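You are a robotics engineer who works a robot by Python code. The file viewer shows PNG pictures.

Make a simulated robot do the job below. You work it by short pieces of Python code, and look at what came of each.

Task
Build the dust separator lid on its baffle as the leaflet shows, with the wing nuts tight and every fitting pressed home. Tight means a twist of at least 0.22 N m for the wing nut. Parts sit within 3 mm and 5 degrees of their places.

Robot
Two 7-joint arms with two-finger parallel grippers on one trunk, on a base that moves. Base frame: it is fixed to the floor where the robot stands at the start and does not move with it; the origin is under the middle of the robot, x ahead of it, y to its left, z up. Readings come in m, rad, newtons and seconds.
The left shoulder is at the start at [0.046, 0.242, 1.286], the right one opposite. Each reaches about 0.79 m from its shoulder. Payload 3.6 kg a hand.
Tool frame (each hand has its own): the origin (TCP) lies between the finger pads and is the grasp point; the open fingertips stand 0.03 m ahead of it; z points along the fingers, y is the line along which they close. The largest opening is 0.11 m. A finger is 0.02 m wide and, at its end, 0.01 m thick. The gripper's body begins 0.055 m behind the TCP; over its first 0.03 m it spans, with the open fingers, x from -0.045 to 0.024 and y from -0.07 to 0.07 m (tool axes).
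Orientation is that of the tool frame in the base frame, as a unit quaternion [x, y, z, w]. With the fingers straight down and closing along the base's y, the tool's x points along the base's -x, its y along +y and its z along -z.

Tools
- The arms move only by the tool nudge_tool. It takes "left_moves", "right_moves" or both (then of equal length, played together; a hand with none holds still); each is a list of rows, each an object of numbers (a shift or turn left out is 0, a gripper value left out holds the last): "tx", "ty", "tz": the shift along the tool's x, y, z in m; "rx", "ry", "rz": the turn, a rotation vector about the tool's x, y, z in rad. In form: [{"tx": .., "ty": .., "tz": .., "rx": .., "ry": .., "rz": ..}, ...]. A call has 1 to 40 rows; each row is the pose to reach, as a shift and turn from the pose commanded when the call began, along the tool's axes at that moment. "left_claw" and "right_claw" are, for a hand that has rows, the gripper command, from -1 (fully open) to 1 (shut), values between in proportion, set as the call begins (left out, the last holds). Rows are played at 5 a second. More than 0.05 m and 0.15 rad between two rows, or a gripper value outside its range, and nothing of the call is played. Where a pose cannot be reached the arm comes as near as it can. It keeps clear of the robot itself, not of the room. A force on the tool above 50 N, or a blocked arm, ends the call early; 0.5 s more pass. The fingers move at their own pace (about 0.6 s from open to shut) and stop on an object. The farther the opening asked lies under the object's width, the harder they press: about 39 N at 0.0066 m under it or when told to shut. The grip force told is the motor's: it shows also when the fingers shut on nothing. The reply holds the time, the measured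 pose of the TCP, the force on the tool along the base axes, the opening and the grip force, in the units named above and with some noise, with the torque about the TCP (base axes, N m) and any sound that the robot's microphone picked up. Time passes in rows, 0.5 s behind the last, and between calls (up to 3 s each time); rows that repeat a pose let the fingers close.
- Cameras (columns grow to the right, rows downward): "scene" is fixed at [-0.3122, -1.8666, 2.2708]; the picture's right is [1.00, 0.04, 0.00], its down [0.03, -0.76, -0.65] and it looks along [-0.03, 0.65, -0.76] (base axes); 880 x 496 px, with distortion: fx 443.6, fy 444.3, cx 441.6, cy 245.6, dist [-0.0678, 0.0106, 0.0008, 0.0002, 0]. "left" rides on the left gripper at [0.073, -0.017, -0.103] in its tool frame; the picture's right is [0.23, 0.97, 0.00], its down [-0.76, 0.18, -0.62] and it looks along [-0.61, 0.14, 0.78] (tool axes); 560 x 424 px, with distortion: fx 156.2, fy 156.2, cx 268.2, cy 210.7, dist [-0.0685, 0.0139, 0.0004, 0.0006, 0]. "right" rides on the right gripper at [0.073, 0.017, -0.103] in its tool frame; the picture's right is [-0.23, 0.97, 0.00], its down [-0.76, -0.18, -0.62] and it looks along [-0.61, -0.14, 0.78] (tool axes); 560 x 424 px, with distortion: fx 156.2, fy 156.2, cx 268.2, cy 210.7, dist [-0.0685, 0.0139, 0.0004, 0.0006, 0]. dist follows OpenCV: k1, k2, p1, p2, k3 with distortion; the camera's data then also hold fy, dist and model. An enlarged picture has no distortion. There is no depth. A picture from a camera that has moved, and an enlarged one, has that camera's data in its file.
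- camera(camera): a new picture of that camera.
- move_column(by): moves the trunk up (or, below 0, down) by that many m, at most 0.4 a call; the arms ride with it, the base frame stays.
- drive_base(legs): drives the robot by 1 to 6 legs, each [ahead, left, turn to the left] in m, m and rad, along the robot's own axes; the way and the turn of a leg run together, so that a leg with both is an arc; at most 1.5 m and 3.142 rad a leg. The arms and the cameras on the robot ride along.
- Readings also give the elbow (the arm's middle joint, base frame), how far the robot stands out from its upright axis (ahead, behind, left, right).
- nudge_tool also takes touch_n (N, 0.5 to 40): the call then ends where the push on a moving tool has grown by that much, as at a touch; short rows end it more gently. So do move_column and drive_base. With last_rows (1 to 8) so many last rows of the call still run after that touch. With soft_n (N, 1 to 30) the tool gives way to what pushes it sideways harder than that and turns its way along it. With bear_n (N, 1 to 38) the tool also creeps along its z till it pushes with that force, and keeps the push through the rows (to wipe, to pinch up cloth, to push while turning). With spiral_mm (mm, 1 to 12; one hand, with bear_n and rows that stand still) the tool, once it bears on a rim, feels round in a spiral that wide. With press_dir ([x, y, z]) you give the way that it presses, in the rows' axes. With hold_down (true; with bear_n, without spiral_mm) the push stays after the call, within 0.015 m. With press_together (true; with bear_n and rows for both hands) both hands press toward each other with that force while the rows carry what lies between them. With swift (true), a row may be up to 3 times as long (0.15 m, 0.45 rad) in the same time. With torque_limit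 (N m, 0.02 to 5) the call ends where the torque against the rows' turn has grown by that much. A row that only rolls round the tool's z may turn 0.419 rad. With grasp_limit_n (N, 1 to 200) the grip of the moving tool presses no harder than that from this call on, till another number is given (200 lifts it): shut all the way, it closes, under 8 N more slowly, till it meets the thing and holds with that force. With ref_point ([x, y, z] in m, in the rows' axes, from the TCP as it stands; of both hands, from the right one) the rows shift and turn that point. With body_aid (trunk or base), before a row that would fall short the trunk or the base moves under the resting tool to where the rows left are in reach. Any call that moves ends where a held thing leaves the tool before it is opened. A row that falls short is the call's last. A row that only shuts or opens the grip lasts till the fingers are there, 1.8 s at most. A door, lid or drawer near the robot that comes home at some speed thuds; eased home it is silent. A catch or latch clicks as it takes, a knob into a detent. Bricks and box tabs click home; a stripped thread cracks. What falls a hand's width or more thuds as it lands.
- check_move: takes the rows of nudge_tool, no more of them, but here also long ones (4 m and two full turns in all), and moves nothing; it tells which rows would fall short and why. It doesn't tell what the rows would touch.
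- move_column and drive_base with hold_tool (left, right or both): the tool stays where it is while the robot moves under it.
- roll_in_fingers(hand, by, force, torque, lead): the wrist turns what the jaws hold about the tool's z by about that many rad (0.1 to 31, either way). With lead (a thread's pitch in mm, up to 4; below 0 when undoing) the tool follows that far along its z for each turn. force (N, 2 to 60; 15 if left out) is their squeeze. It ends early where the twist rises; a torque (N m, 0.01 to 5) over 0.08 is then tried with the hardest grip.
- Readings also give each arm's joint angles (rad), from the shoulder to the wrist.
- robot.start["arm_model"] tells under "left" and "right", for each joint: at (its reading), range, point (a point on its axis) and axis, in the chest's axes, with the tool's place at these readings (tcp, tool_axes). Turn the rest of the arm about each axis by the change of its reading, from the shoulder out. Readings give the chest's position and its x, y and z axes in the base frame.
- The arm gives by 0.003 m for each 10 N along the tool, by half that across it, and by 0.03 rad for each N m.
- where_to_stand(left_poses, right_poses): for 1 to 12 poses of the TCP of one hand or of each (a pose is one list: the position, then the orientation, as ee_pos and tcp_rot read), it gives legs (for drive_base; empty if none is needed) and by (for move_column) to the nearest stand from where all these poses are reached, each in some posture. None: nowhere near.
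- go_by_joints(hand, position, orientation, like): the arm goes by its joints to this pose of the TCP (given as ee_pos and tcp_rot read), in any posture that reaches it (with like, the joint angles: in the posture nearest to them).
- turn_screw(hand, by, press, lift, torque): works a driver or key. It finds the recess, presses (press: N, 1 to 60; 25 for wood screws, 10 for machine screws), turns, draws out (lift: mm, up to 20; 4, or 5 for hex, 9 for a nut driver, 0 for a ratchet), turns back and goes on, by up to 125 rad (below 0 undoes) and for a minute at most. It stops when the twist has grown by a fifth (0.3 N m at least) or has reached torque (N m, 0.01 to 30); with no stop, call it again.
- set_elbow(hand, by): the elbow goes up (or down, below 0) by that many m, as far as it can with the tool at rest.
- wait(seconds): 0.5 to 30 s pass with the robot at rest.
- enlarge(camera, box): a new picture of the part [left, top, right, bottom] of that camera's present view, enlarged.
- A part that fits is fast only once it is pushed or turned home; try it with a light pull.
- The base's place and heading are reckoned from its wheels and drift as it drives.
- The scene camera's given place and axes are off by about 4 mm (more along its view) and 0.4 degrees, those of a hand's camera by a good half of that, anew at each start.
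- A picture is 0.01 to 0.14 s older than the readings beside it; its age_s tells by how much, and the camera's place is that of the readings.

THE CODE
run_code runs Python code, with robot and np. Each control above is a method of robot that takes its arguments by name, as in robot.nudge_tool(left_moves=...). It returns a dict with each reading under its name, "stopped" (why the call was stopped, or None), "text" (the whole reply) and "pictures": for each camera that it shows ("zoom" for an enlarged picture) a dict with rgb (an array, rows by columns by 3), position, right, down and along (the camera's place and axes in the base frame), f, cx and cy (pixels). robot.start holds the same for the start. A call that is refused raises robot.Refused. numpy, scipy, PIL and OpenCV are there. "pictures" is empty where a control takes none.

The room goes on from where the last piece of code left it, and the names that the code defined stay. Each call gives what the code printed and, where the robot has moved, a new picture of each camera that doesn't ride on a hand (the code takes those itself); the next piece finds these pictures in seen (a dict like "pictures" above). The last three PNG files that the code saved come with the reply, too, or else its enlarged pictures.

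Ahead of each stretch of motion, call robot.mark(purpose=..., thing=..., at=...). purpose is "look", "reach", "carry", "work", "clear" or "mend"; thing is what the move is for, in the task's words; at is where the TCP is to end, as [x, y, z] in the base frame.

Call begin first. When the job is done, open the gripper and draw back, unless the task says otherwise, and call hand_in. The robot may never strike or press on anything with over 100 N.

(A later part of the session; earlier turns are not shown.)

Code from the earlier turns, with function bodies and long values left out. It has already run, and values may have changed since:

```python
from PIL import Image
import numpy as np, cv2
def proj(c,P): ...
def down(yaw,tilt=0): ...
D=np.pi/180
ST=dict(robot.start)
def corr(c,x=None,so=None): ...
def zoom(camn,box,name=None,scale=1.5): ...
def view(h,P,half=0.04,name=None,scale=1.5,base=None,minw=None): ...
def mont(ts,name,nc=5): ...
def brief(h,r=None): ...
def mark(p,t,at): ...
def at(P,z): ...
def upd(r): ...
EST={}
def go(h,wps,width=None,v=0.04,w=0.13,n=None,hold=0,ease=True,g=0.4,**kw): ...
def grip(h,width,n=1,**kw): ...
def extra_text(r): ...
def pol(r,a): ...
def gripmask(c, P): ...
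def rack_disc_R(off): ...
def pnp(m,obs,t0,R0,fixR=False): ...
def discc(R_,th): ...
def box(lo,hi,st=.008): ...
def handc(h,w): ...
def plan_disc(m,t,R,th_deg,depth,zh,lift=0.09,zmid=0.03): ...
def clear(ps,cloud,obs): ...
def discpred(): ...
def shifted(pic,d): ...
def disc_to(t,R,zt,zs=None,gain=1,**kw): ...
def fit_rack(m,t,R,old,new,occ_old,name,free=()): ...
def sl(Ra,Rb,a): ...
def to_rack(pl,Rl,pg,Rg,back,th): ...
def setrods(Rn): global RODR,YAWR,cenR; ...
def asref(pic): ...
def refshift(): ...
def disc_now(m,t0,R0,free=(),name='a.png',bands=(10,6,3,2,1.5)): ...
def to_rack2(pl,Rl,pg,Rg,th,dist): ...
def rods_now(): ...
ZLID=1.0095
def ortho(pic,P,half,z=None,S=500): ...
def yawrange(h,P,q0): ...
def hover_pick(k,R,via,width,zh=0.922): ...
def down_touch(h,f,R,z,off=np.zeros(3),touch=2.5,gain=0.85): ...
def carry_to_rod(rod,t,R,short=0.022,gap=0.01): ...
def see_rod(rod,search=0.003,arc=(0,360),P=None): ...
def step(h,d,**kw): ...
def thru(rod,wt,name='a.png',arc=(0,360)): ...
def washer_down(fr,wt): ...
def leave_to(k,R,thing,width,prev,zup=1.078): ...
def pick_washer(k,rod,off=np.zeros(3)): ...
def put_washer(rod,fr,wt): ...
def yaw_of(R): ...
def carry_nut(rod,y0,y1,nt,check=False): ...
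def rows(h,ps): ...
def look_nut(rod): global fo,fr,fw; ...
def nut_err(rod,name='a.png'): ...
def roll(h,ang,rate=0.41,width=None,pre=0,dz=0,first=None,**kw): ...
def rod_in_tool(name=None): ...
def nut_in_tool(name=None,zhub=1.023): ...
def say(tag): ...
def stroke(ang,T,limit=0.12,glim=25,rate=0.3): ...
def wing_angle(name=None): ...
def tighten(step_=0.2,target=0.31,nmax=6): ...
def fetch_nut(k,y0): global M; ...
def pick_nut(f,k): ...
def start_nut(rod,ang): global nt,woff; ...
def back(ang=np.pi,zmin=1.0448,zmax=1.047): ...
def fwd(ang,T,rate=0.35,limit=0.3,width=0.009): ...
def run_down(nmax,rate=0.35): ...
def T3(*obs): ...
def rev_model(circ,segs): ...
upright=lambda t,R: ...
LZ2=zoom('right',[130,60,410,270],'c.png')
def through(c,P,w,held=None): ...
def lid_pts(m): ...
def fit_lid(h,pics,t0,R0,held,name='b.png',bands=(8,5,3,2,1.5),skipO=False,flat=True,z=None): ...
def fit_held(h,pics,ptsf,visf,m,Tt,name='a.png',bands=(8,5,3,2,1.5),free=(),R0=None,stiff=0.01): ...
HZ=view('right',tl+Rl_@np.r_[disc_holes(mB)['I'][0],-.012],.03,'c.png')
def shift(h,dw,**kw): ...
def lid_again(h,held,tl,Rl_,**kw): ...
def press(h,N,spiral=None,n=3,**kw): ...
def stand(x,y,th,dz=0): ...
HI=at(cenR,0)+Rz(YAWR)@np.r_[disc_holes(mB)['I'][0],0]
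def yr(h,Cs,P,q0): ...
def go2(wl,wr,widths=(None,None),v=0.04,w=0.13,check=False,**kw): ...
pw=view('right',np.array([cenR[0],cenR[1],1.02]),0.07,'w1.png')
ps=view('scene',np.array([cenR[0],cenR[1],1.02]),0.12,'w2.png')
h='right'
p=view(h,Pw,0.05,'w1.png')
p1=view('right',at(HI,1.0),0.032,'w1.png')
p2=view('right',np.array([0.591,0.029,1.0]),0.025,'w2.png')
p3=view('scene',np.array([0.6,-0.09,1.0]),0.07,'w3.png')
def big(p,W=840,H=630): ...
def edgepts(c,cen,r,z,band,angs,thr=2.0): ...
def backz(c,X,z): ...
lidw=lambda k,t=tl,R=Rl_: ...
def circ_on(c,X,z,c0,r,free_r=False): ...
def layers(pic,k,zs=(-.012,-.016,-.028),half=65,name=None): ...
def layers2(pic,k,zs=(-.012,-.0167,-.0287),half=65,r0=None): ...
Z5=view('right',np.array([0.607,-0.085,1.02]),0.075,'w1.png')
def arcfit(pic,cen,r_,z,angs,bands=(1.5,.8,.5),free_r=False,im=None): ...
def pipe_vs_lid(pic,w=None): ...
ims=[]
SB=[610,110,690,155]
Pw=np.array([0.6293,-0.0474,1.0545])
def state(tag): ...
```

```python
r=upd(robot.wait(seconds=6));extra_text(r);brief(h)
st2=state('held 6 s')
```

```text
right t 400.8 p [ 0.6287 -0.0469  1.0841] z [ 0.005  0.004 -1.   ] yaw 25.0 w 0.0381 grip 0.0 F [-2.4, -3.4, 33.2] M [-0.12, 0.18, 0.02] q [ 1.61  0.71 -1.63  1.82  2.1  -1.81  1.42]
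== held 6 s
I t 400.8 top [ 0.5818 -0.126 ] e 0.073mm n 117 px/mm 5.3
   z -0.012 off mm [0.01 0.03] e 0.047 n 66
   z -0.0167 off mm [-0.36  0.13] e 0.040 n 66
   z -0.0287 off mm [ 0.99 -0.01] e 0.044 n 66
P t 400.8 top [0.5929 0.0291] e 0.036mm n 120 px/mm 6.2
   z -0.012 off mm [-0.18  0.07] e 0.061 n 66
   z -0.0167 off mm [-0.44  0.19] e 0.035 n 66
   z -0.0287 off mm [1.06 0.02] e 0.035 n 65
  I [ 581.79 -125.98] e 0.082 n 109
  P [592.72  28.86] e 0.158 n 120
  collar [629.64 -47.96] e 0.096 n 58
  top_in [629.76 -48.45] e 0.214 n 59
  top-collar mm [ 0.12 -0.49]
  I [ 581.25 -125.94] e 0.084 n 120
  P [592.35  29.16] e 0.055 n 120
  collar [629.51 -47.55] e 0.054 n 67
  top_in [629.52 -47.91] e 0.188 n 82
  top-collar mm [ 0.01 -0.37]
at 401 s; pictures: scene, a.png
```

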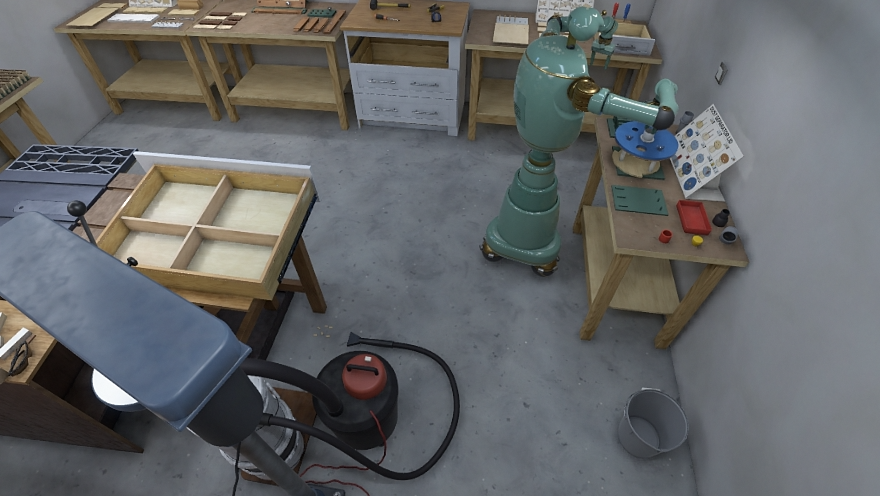

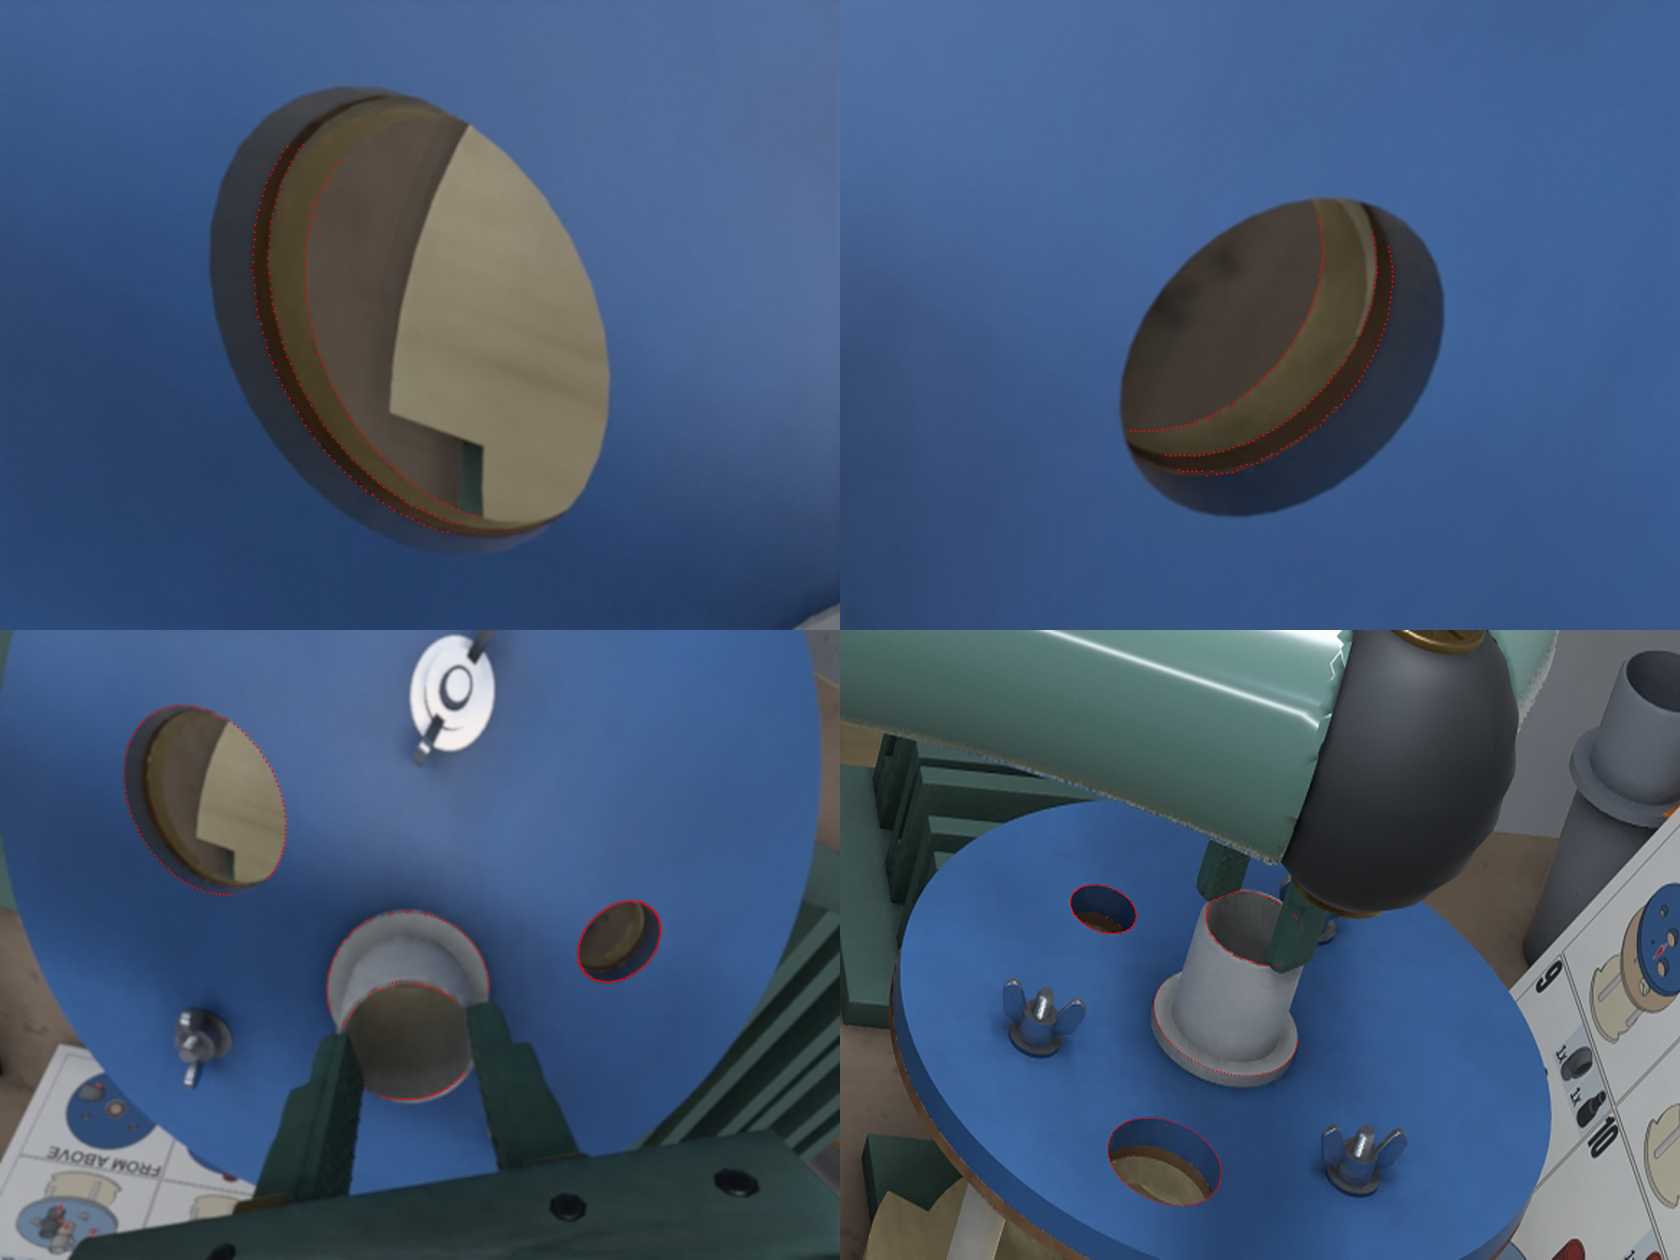

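```python
r=upd(robot.wait(seconds=25));extra_text(r);brief(h)
st3=state('held 31 s')
```

```text
right t 425.8 p [ 0.6287 -0.0467  1.0841] z [ 0.006  0.003 -1.   ] yaw 25.1 w 0.0381 grip 0.5 F [-2.3, -2.8, 33.8] M [-0.09, 0.23, 0.02] q [ 1.61  0.71 -1.63  1.82  2.1  -1.81  1.42]
== held 31 s
I t 425.8 top [ 0.582  -0.1258] e 0.073mm n 117 px/mm 5.3
   z -0.012 off mm [0.04 0.04] e 0.046 n 66
   z -0.0167 off mm [-0.4   0.04] e 0.043 n 66
   z -0.0287 off mm [ 0.92 -0.16] e 0.042 n 66
P t 425.8 top [0.593  0.0293] e 0.041mm n 120 px/mm 6.2
   z -0.012 off mm [0.01 0.12] e 0.087 n 66
   z -0.0167 off mm [-0.45  0.09] e 0.034 n 66
   z -0.0287 off mm [ 1.01 -0.12] e 0.038 n 65
  I [ 581.96 -125.78] e 0.058 n 107
  P [592.77  29.02] e 0.143 n 120
  collar [629.75 -47.78] e 0.123 n 57
  top_in [629.9  -48.21] e 0.149 n 57
  top-collar mm [ 0.15 -0.43]
  I [ 581.41 -125.8 ] e 0.080 n 120
  P [592.47  29.38] e 0.067 n 120
  collar [629.72 -47.36] e 0.071 n 67
  top_in [629.77 -47.59] e 0.130 n 79
  top-collar mm [ 0.05 -0.23]
at 426 s; pictures: scene, a.png
```

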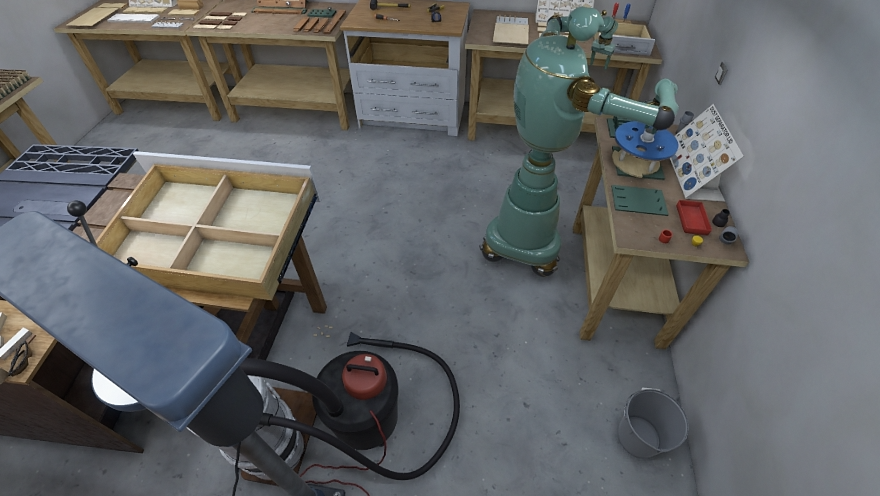

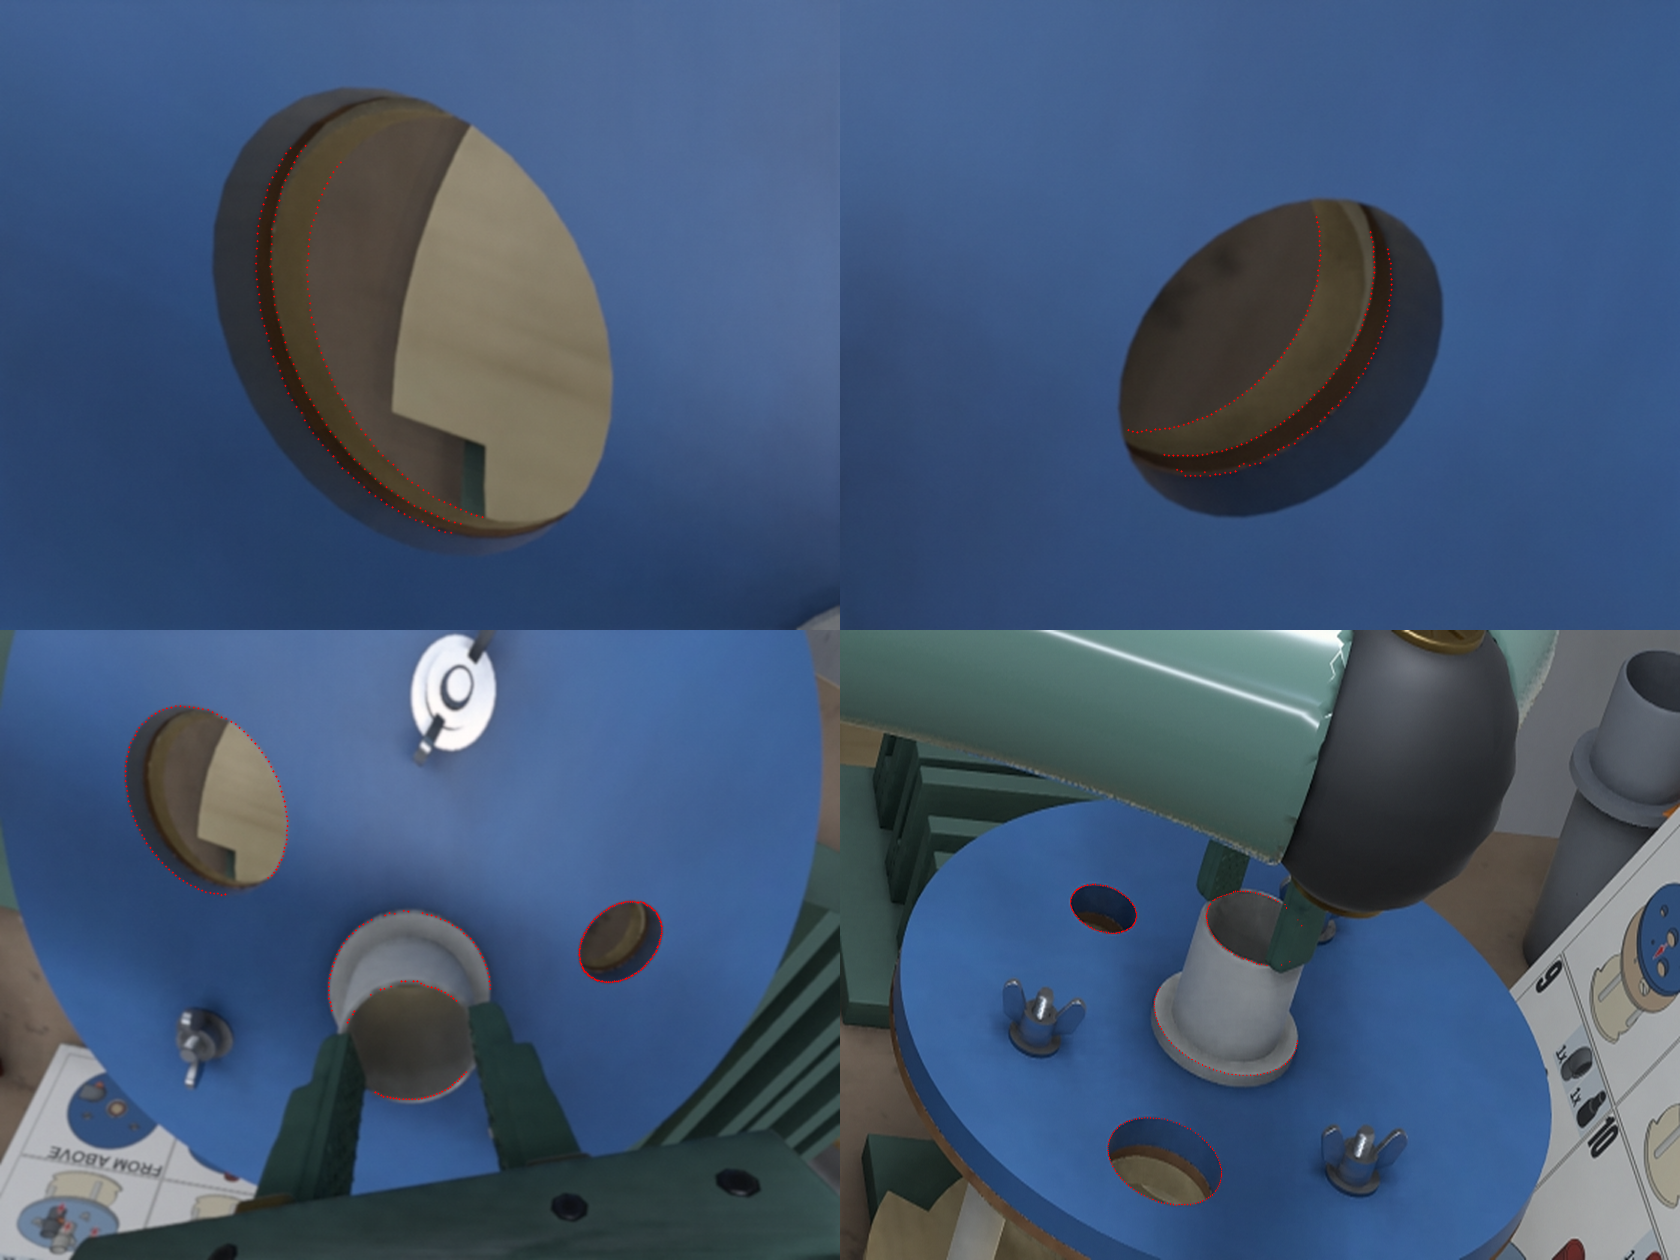

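```python
r=press(h,15,n=5,hold_down=True)
if 'pop' not in r['text']:
    r=press(h,4,n=5,hold_down=True)
if 'pop' not in r['text']:
    mark('clear','white outlet pipe',at(Pw,1.10))
    r=go(h,[(at(Pw,1.10),down(25*D))],v=0.01)
st4=state('eased')
```

```text
right t 427.0 p [ 0.6284 -0.0466  1.0842] z [ 0.002  0.001 -1.   ] yaw 25.0 w 0.0381 grip 0.3 F [-1.3, -0.4, 16.5] M [-0.03, 0.1, -0.03] q [ 1.62  0.71 -1.64  1.82  2.1  -1.81  1.42]
right t 428.2 p [ 0.6285 -0.0467  1.0843] z [-0.     0.002 -1.   ] yaw 25.0 w 0.038 grip 0.1 F [-1.1, 1.6, 5.6] M [-0.01, 0.04, -0.02] q [ 1.62  0.71 -1.64  1.83  2.11 -1.81  1.43]
right t 429.1 p [ 0.6297 -0.048   1.0984] z [-0.001  0.001 -1.   ] yaw 25.0 w 0.0378 grip 0.0 F [1.2, 0.1, 0.1] M [-0.01, 0.02, 0.02] q [ 1.65  0.71 -1.64  1.83  2.15 -1.83  1.44]
  >> ['heard: pop']
== eased
I t 429.1 top [ 0.5828 -0.127 ] e 0.038mm n 118 px/mm 5.3
   z -0.012 off mm [ 0.04 -0.06] e 0.045 n 66
   z -0.0167 off mm [-0.4  -0.07] e 0.044 n 66
   z -0.0287 off mm [ 0.87 -0.25] e 0.043 n 65
P t 429.1 top [0.5938 0.0284] e 0.041mm n 120 px/mm 5.8
   z -0.012 off mm [-0.34 -0.02] e 0.061 n 66
   z -0.0167 off mm [-0.53  0.05] e 0.023 n 66
   z -0.0287 off mm [ 0.92 -0.18] e 0.028 n 66
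  I [ 582.77 -127.04] e 0.052 n 109
  P [593.75  28.28] e 0.139 n 120
  collar [630.63 -48.71] e 0.124 n 66
  top_in [630.53 -48.51] e 0.091 n 54
  top-collar mm [-0.1   0.21]
  I [ 581.44 -125.8 ] e 0.082 n 120
  P [592.53  29.41] e 0.060 n 120
  collar [629.59 -47.3 ] e 0.070 n 67
  top_in [629.61 -47.61] e 0.133 n 88
  top-collar mm [ 0.01 -0.31]
at 429 s; pictures: scene, a.png
```

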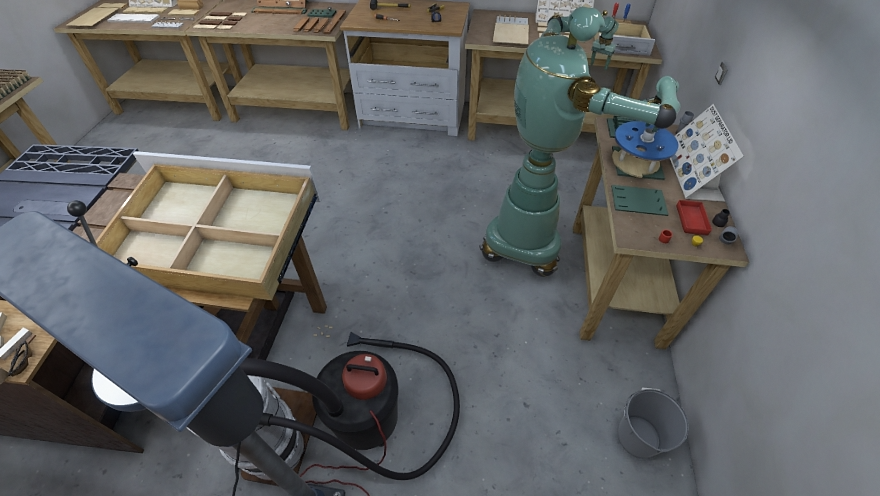

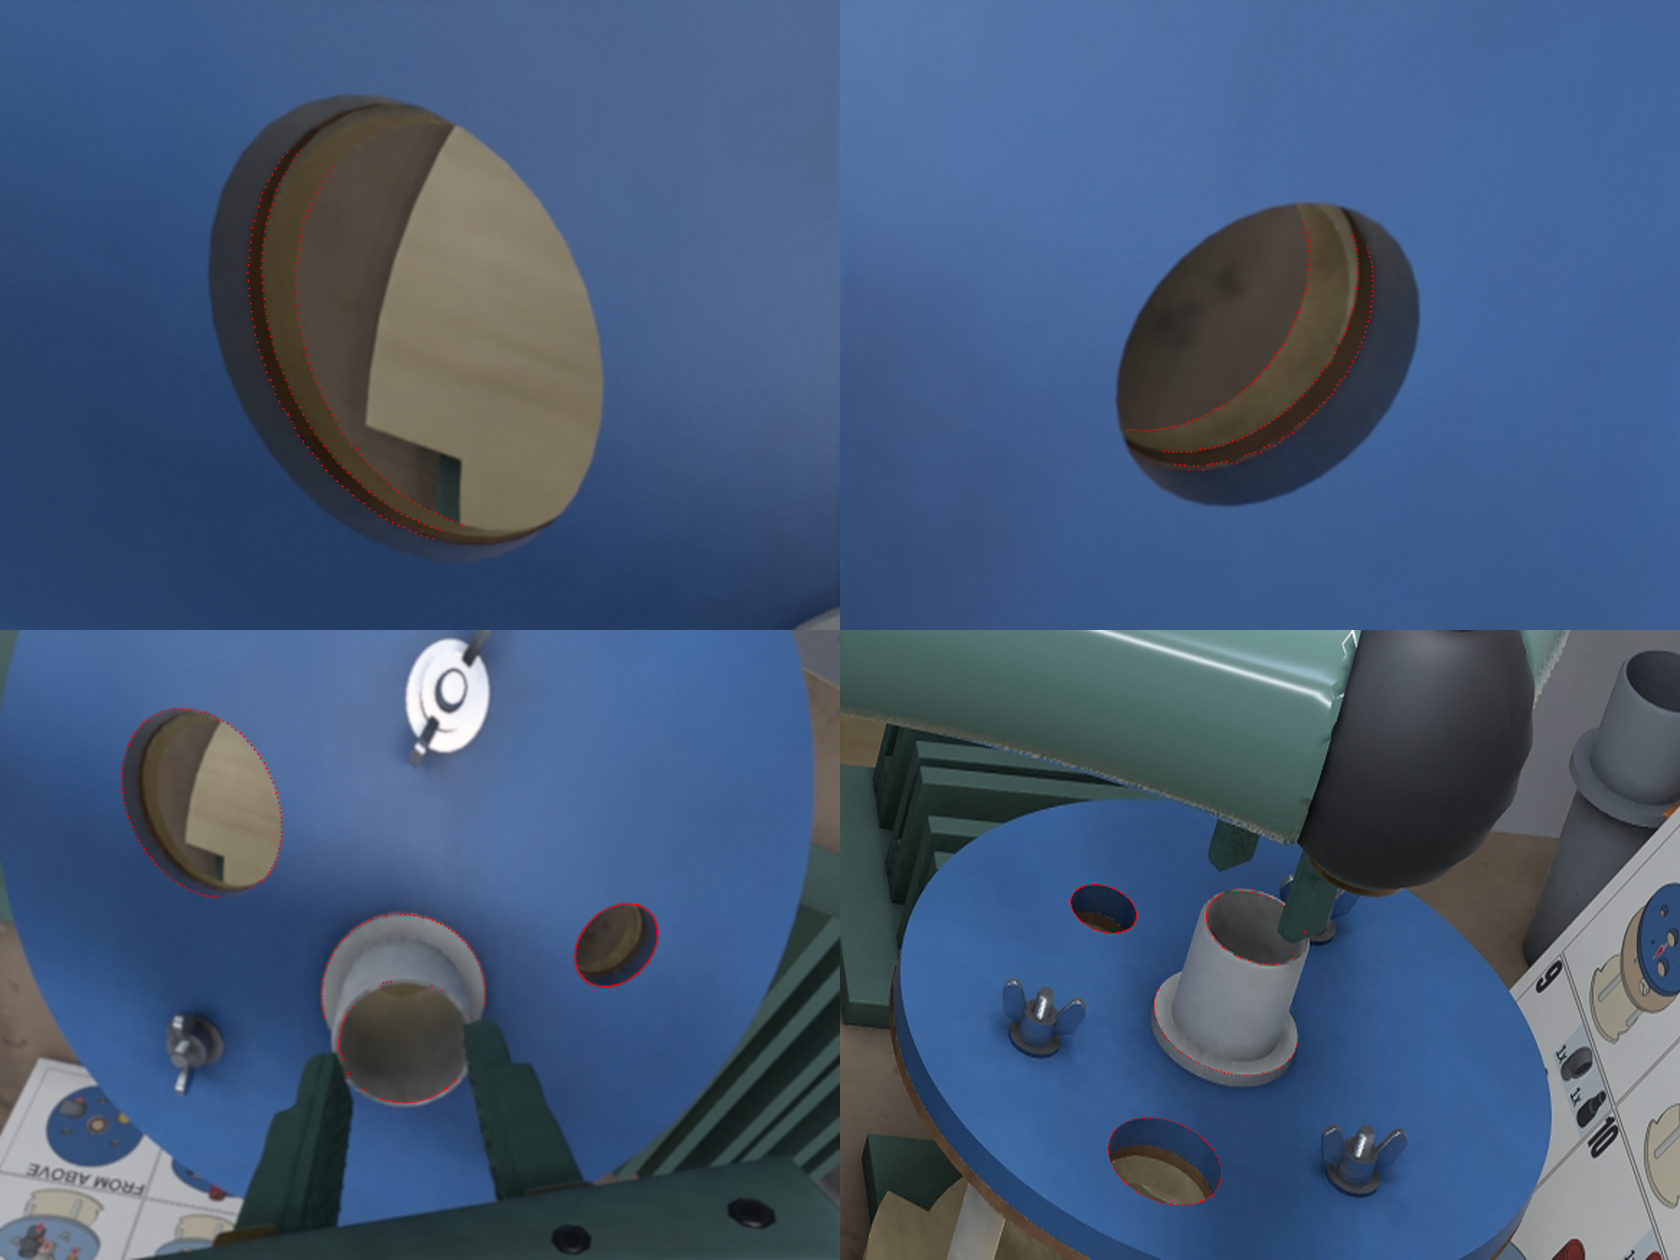

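```python
mark('mend','white outlet pipe',at(Pw,1.0845))
r=go(h,[(at(Pw,1.0865),down(25*D))],v=0.008)
for N in (3,6,8,10,12,14,16,19,22):
    r=press(h,N,n=5,hold_down=True);print(N,r['right_mean force'])
    if 'snap' in r['text']: break
```

```text
right t 430.0 p [ 0.6288 -0.0489  1.0847] z [-0.002  0.001 -1.   ] yaw 24.9 w 0.0378 grip 0.0 F [0.6, 0.3, -0.6] M [-0.02, 0.01, 0.0] q [ 1.62  0.71 -1.64  1.83  2.11 -1.81  1.42]
right t 431.2 p [ 0.6289 -0.0484  1.0848] z [-0. -0. -1.] yaw 25.0 w 0.0378 grip 0.0 F [0.2, -0.4, 3.2] M [-0.02, -0.01, -0.01] q [ 1.62  0.71 -1.64  1.83  2.11 -1.81  1.42]
  >> ['heard: snap']
3 [0.33, -0.15, 1.84]
at 431 s; pictures: scene
```

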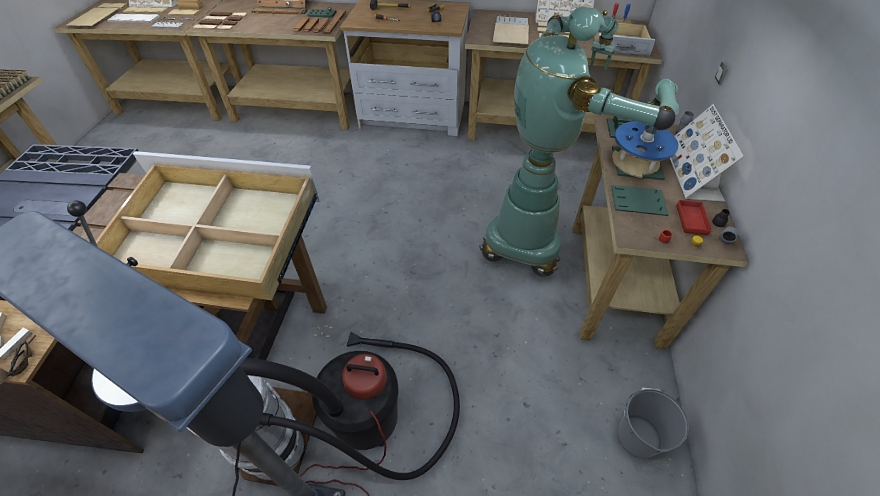

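```python
mark('clear','white outlet pipe',at(Pw,1.10))
r=go(h,[(at(Pw,1.10),down(25*D))],v=0.008)
s5=zoom('scene',SB);pipe_vs_lid(s5);
```

```text
right t 432.2 p [ 0.63   -0.0477  1.0985] z [-0.002 -0.    -1.   ] yaw 25.1 w 0.0378 grip 0.1 F [-0.2, -0.2, 0.4] M [0.02, 0.01, 0.01] q [ 1.66  0.71 -1.64  1.83  2.15 -1.83  1.43]
  >> ['heard: pop']
  I [ 581.48 -125.81] e 0.081 n 120
  P [592.54  29.42] e 0.062 n 120
  collar [629.57 -47.24] e 0.059 n 67
  top_in [629.6  -47.48] e 0.092 n 85
  top-collar mm [ 0.03 -0.24]
at 432 s; pictures: scene, 1009_zoom.png
```

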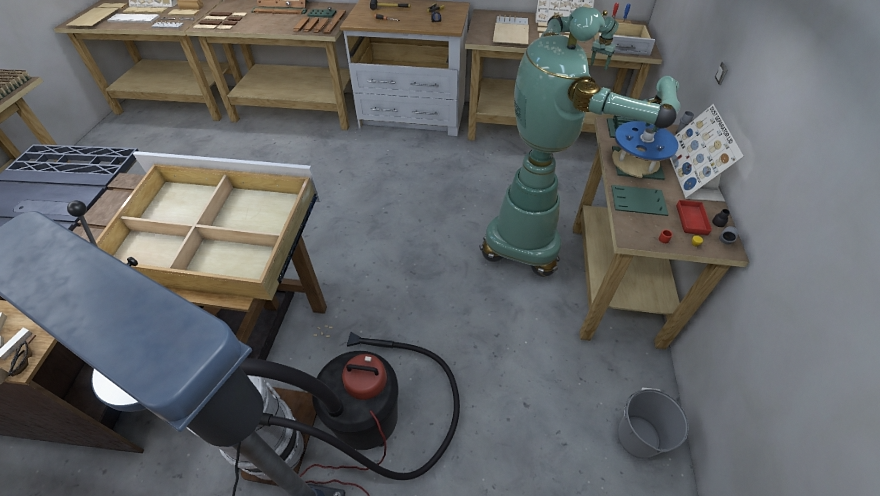

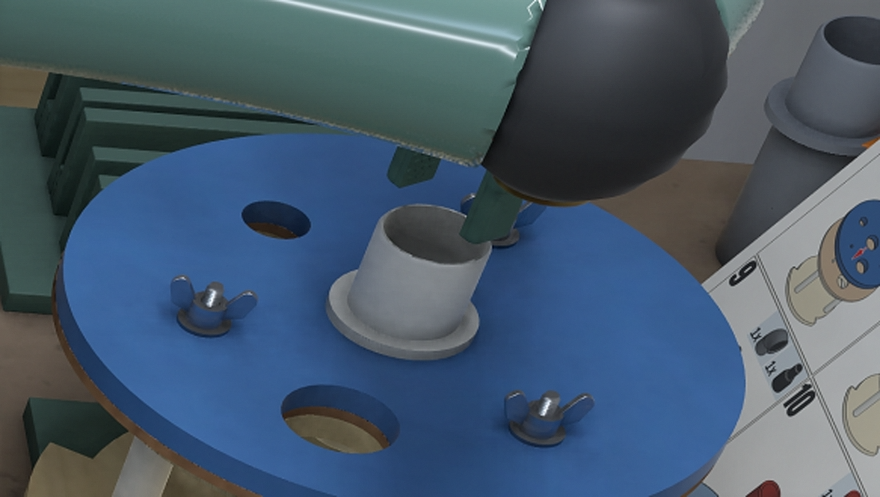

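```python
Pw=np.array([0.6295,-0.0475,1.0545])
mark('mend','white outlet pipe',at(Pw,1.050))
r=go(h,[(at(Pw,1.096),down(25*D)),(at(Pw,1.050),down(25*D))],width=0.064,v=0.012)
r=grip(h,0.0,n=2)
s6=zoom('scene',SB);pipe_vs_lid(s6);
```

```text
right t 433.7 p [ 0.6302 -0.047   1.0473] z [-0.003 -0.    -1.   ] yaw 25.0 w 0.0642 grip 0.0 F [0.0, -1.0, -0.1] M [0.01, 0.03, -0.02] q [ 1.54  0.7  -1.65  1.8   2.01 -1.75  1.39]
right t 434.5 p [ 0.6304 -0.0467  1.0478] z [-0.003 -0.    -1.   ] yaw 24.9 w 0.0493 grip 38.5 F [-0.7, -0.2, 1.5] M [0.01, 0.02, -0.02] q [ 1.54  0.7  -1.65  1.8   2.01 -1.75  1.39]
  I [ 581.46 -125.85] e 0.074 n 120
  P [592.53  29.42] e 0.062 n 120
  collar [629.55 -47.08] e 0.091 n 60
  top_in [629.6  -47.32] e 0.093 n 72
  top-collar mm [ 0.05 -0.24]
at 435 s; pictures: scene, 1015_zoom.png
```

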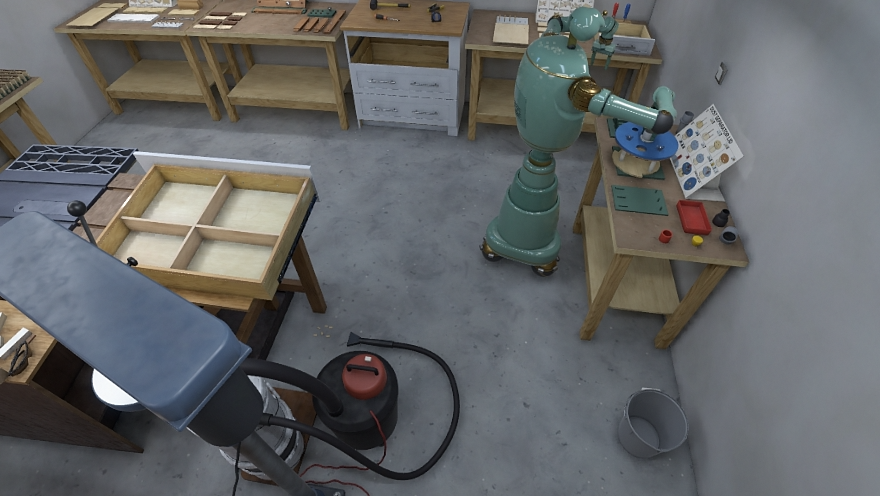

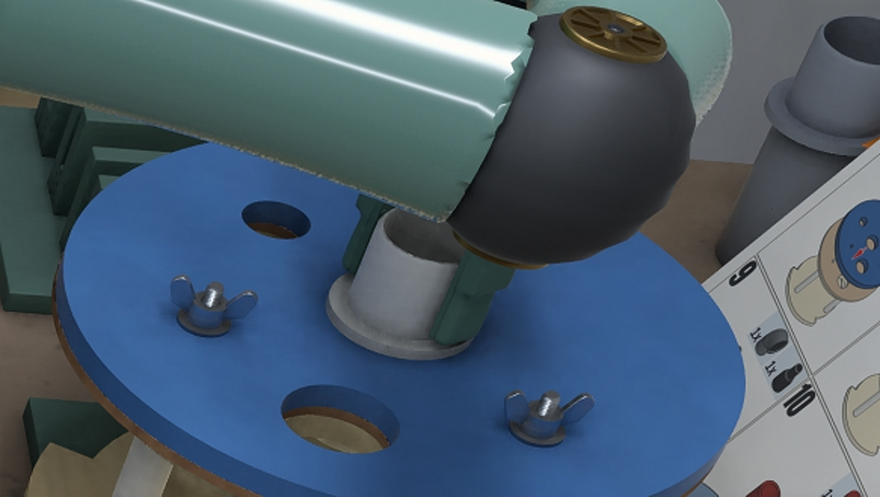

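```python
mark('mend','white outlet pipe',at(Pw,1.051))
r=upd(robot.nudge_tool(right_moves=[{'tz':-.001},{'tz':-.002},{'tz':-.003},{'tz':-.003},{'tz':-.003}]));EST.clear();brief(h);extra_text(r);print(r['right_mean force'])
s7=zoom('scene',SB);pipe_vs_lid(s7);
```

```text
right t 435.6 p [ 0.6301 -0.0474  1.0511] z [ 0.    -0.002 -1.   ] yaw 24.9 w 0.0493 grip 38.8 F [1.2, 0.4, -1.4] M [-0.04, -0.08, 0.0] q [ 1.55  0.7  -1.65  1.81  2.01 -1.75  1.4 ]
[1.2, -0.74, -1.34]
  I [ 581.48 -125.81] e 0.063 n 120
  P [592.53  29.4 ] e 0.064 n 120
  collar [627.76 -50.36] e 0.081 n 64
  top_in [629.91 -46.71] e 0.359 n 44
  top-collar mm [2.15 3.65]
at 436 s; pictures: scene, 1019_zoom.png
```

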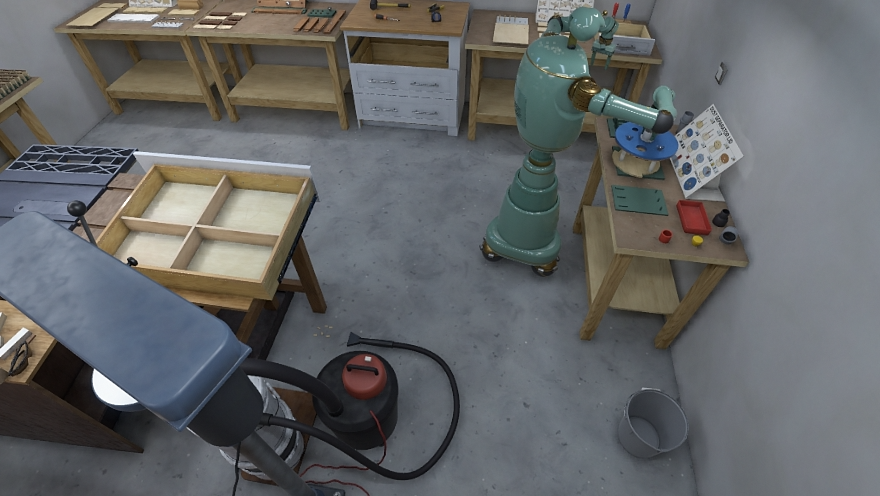

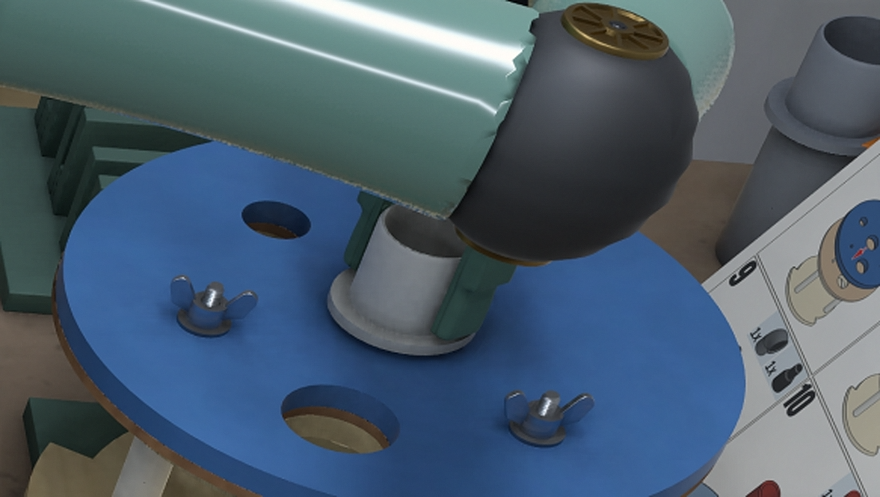

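```python
import glob,os
allp=[]
for k,v in list(globals().items()):
    if isinstance(v,dict) and 'rgb' in v: allp.append((k,v.get('name'),v.get('t'),int(v['f']),v['position'].round(2).tolist()))
    elif isinstance(v,(list,tuple)) and len(v) and isinstance(v[0],dict) and 'rgb' in v[0]: allp.append((k+'[%d]'%len(v),v[0].get('name'),v[0].get('t'),int(v[0]['f']),v[0]['position'].round(2).tolist()))
for a in sorted(allp,key=lambda a:a[2] or 0): print(a)
print(os.getcwd(),[f for f in glob.glob('*.png') if not f[0].isdigit()])
```

```text
('z1', 'scene', None, 1904, [-0.31, -1.87, 2.27])
('z2', 'scene', None, 1517, [-0.31, -1.87, 2.27])
('z3', 'scene', None, 1396, [-0.31, -1.87, 2.27])
('L0', 'left', None, 156, [0.34, 0.01, 1.38])
('S1', 'scene', None, 4050, [-0.31, -1.87, 2.27])
('S2', 'scene', None, 3906, [-0.31, -1.87, 2.27])
('S3', 'scene', None, 3559, [-0.31, -1.87, 2.27])
('La', 'left', None, 572, [0.34, 0.01, 1.38])
('Lb', 'left', None, 461, [0.34, 0.01, 1.38])
('Lc', 'left', None, 387, [0.34, 0.01, 1.38])
('Ra', 'right', None, 401, [0.23, -0.35, 1.38])
('Ld', 'left', None, 566, [0.34, 0.01, 1.38])
('S4', 'scene', None, 2446, [-0.31, -1.87, 2.27])
('B1', 'scene', None, 1089, [-0.31, -1.87, 2.27])
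('B2', 'right', None, 346, [0.23, -0.35, 1.38])
('B3', 'left', None, 345, [0.34, 0.01, 1.38])
('L1', 'left', None, 156, [0.48, 0.12, 1.38])
('R1', 'right', None, 156, [0.44, -0.26, 1.38])
('cz', 'scene', None, 2059, [-0.31, -1.87, 2.27])
('R2', 'right', 4.7, 156, [0.58, -0.27, 1.13])
('Fz', 'right', 4.7, 779, [0.58, -0.27, 1.13])
('Nz', 'right', 4.7, 477, [0.58, -0.27, 1.13])
('ct', 'right', 4.7, 779, [0.07, 0.01, -0.1])
('bl', 'left', 4.7, 156, [0.48, 0.12, 1.38])
('FL1', 'left', 4.7, 1388, [0.48, 0.12, 1.38])
('FL2', 'left', 4.7, 1414, [0.48, 0.12, 1.38])
('FR1', 'right', 4.7, 1084, [0.58, -0.27, 1.13])
('Z2', 'scene', 28.8, 3334, [-0.31, -1.87, 2.27])
('DR1', 'right', 40.2, 301, [0.46, -0.06, 1.26])
('cR', 'right', 48.3, 156, [0.54, -0.23, 1.32])
('cL', 'left', 48.3, 156, [0.48, 0.12, 1.38])
('DL', 'left', 48.3, 448, [0.48, 0.12, 1.38])
('DR', 'right', 48.3, 302, [0.54, -0.23, 1.32])
('DS', 'scene', 48.3, 2446, [-0.31, -1.87, 2.27])
('DL2', 'left', 50.4, 240, [0.41, 0.19, 1.15])
('LF', 'left', 50.4, 1082, [0.41, 0.19, 1.15])
('REFP', 'right', 54.5, 1134, [0.54, -0.23, 1.32])
('CR', 'right', 62.6, 300, [0.54, -0.23, 1.32])
('CS', 'scene', 62.6, 2956, [-0.31, -1.87, 2.27])
('DL3', 'left', 70.5, 251, [0.44, 0.25, 1.22])
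('BR', 'right', 84.4, 353, [0.54, -0.24, 1.32])
('BS', 'scene', 84.4, 2956, [-0.31, -1.87, 2.27])
('IN1', 'left', 90.4, 1182, [0.47, 0.3, 1.25])
('IN2', 'right', 90.4, 1081, [0.54, -0.24, 1.32])
('b', 'right', 101.9, 156, [0.54, -0.24, 1.32])
('cr', 'right', 101.9, 156, [0.54, -0.24, 1.32])
('TR', 'right', 101.9, 605, [0.54, -0.24, 1.32])
('NL', 'left', 101.9, 1036, [0.38, 0.18, 1.05])
('Z', 'right', 346.0, 1180, [0.59, -0.12, 1.15])
('A1', 'scene', 348.3, 5863, [-0.31, -1.87, 2.27])
('A2', 'scene', 348.3, 4750, [-0.31, -1.87, 2.27])
('A3', 'scene', 348.3, 2368, [-0.31, -1.87, 2.27])
('WZ', 'right', 352.0, 664, [0.4, -0.46, 1.12])
('LZ', 'right', 358.1, 797, [0.56, -0.03, 1.23])
('LZ2', 'right', 358.1, 286, [0.56, -0.03, 1.23])
('PZ', 'right', 358.1, 556, [0.56, -0.03, 1.23])
('HZ', 'right', 358.1, 1119, [0.56, -0.03, 1.23])
('c', 'right', 377.7, 156, [0.56, -0.03, 1.19])
('ZL', 'left', 380.4, 1175, [0.38, 0.18, 1.05])
('S0', 'scene', 380.4, 443, [-0.31, -1.87, 2.27])
('OBZ', 'scene', 380.4, 2512, [-0.31, -1.87, 2.27])
('ps', 'scene', 385.8, 3351, [-0.31, -1.87, 2.27])
('zs[2]', 'right', 385.8, 515, [0.49, -0.1, 1.3])
('pw', 'right', 385.8, 893, [0.49, -0.1, 1.3])
('pic', 'scene', 385.8, 3351, [-0.31, -1.87, 2.27])
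('p', 'right', 387.4, 589, [0.56, -0.06, 1.19])
('pl', 'left', 390.8, 141, [0.44, 0.38, 1.25])
('p1', 'right', 390.8, 1175, [0.49, -0.1, 1.29])
('p2', 'right', 390.8, 1188, [0.49, -0.1, 1.29])
('p3', 'scene', 390.8, 3361, [-0.31, -1.87, 2.27])
('Z5', 'right', 390.8, 722, [0.49, -0.1, 1.29])
('s_before', 'scene', 390.8, 4600, [-0.31, -1.87, 2.27])
('st0[4]', 'right', 392.5, 756, [0.55, -0.06, 1.19])
('st1[4]', 'right', 394.8, 717, [0.55, -0.06, 1.19])
('st2[4]', 'right', 400.8, 725, [0.55, -0.06, 1.19])
('st3[4]', 'right', 425.8, 724, [0.55, -0.06, 1.19])
('st4[4]', 'right', 429.1, 774, [0.56, -0.06, 1.2])
('s5', 'scene', 432.2, 4600, [-0.31, -1.87, 2.27])
('s6', 'scene', 434.5, 4600, [-0.31, -1.87, 2.27])
('s7', 'scene', 435.6, 4600, [-0.31, -1.87, 2.27])
/workdir/runs/start0 ['w2.png', 'leaf.png', 'a.png', 'R0.png', 'c.png', 'leafr.png', 'z3.png', 'z2.png', 'w3.png', 'w1.png', 'L0.png', 'b.png']
at 436 s; pictures: none, as the robot has not moved
```

View /workdir/runs/start0/leafr.png

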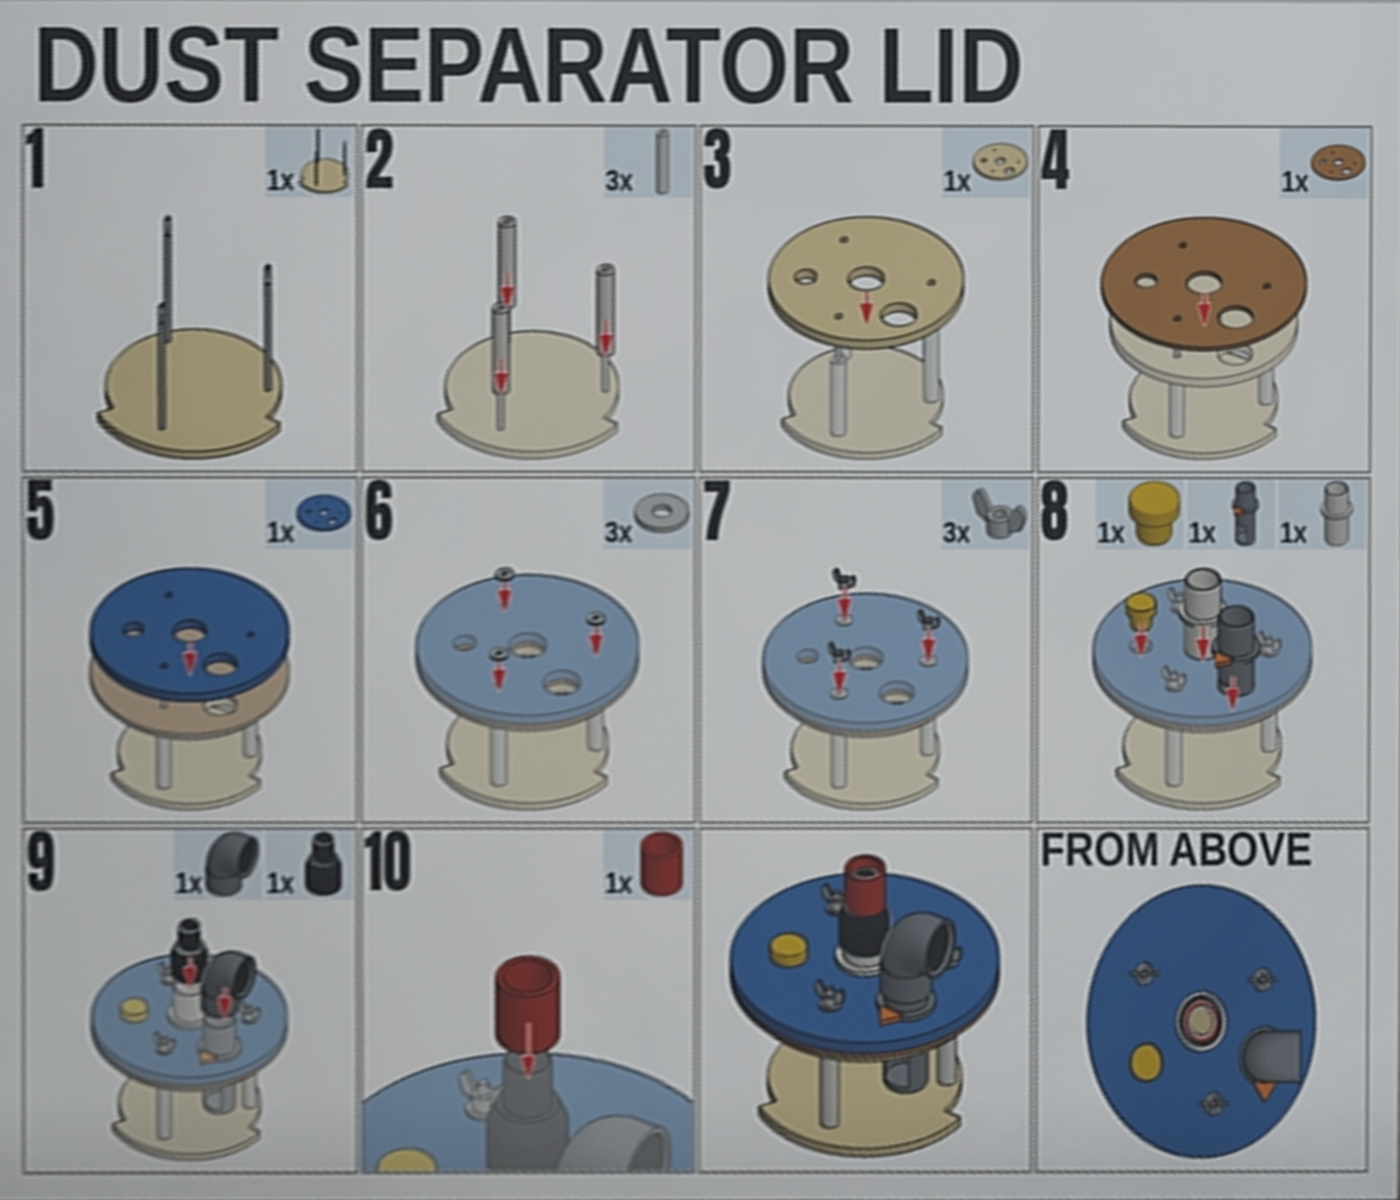

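```python
for k,n in (('FL1','w1.png'),('FL2','w2.png'),('FR1','w3.png')):
    v=globals()[k];Image.fromarray(cv2.resize(v['rgb'],None,fx=2,fy=2,interpolation=cv2.INTER_CUBIC)).save(n)
```

```text
at 436 s; pictures: w1.png, w2.png, w3.png
```

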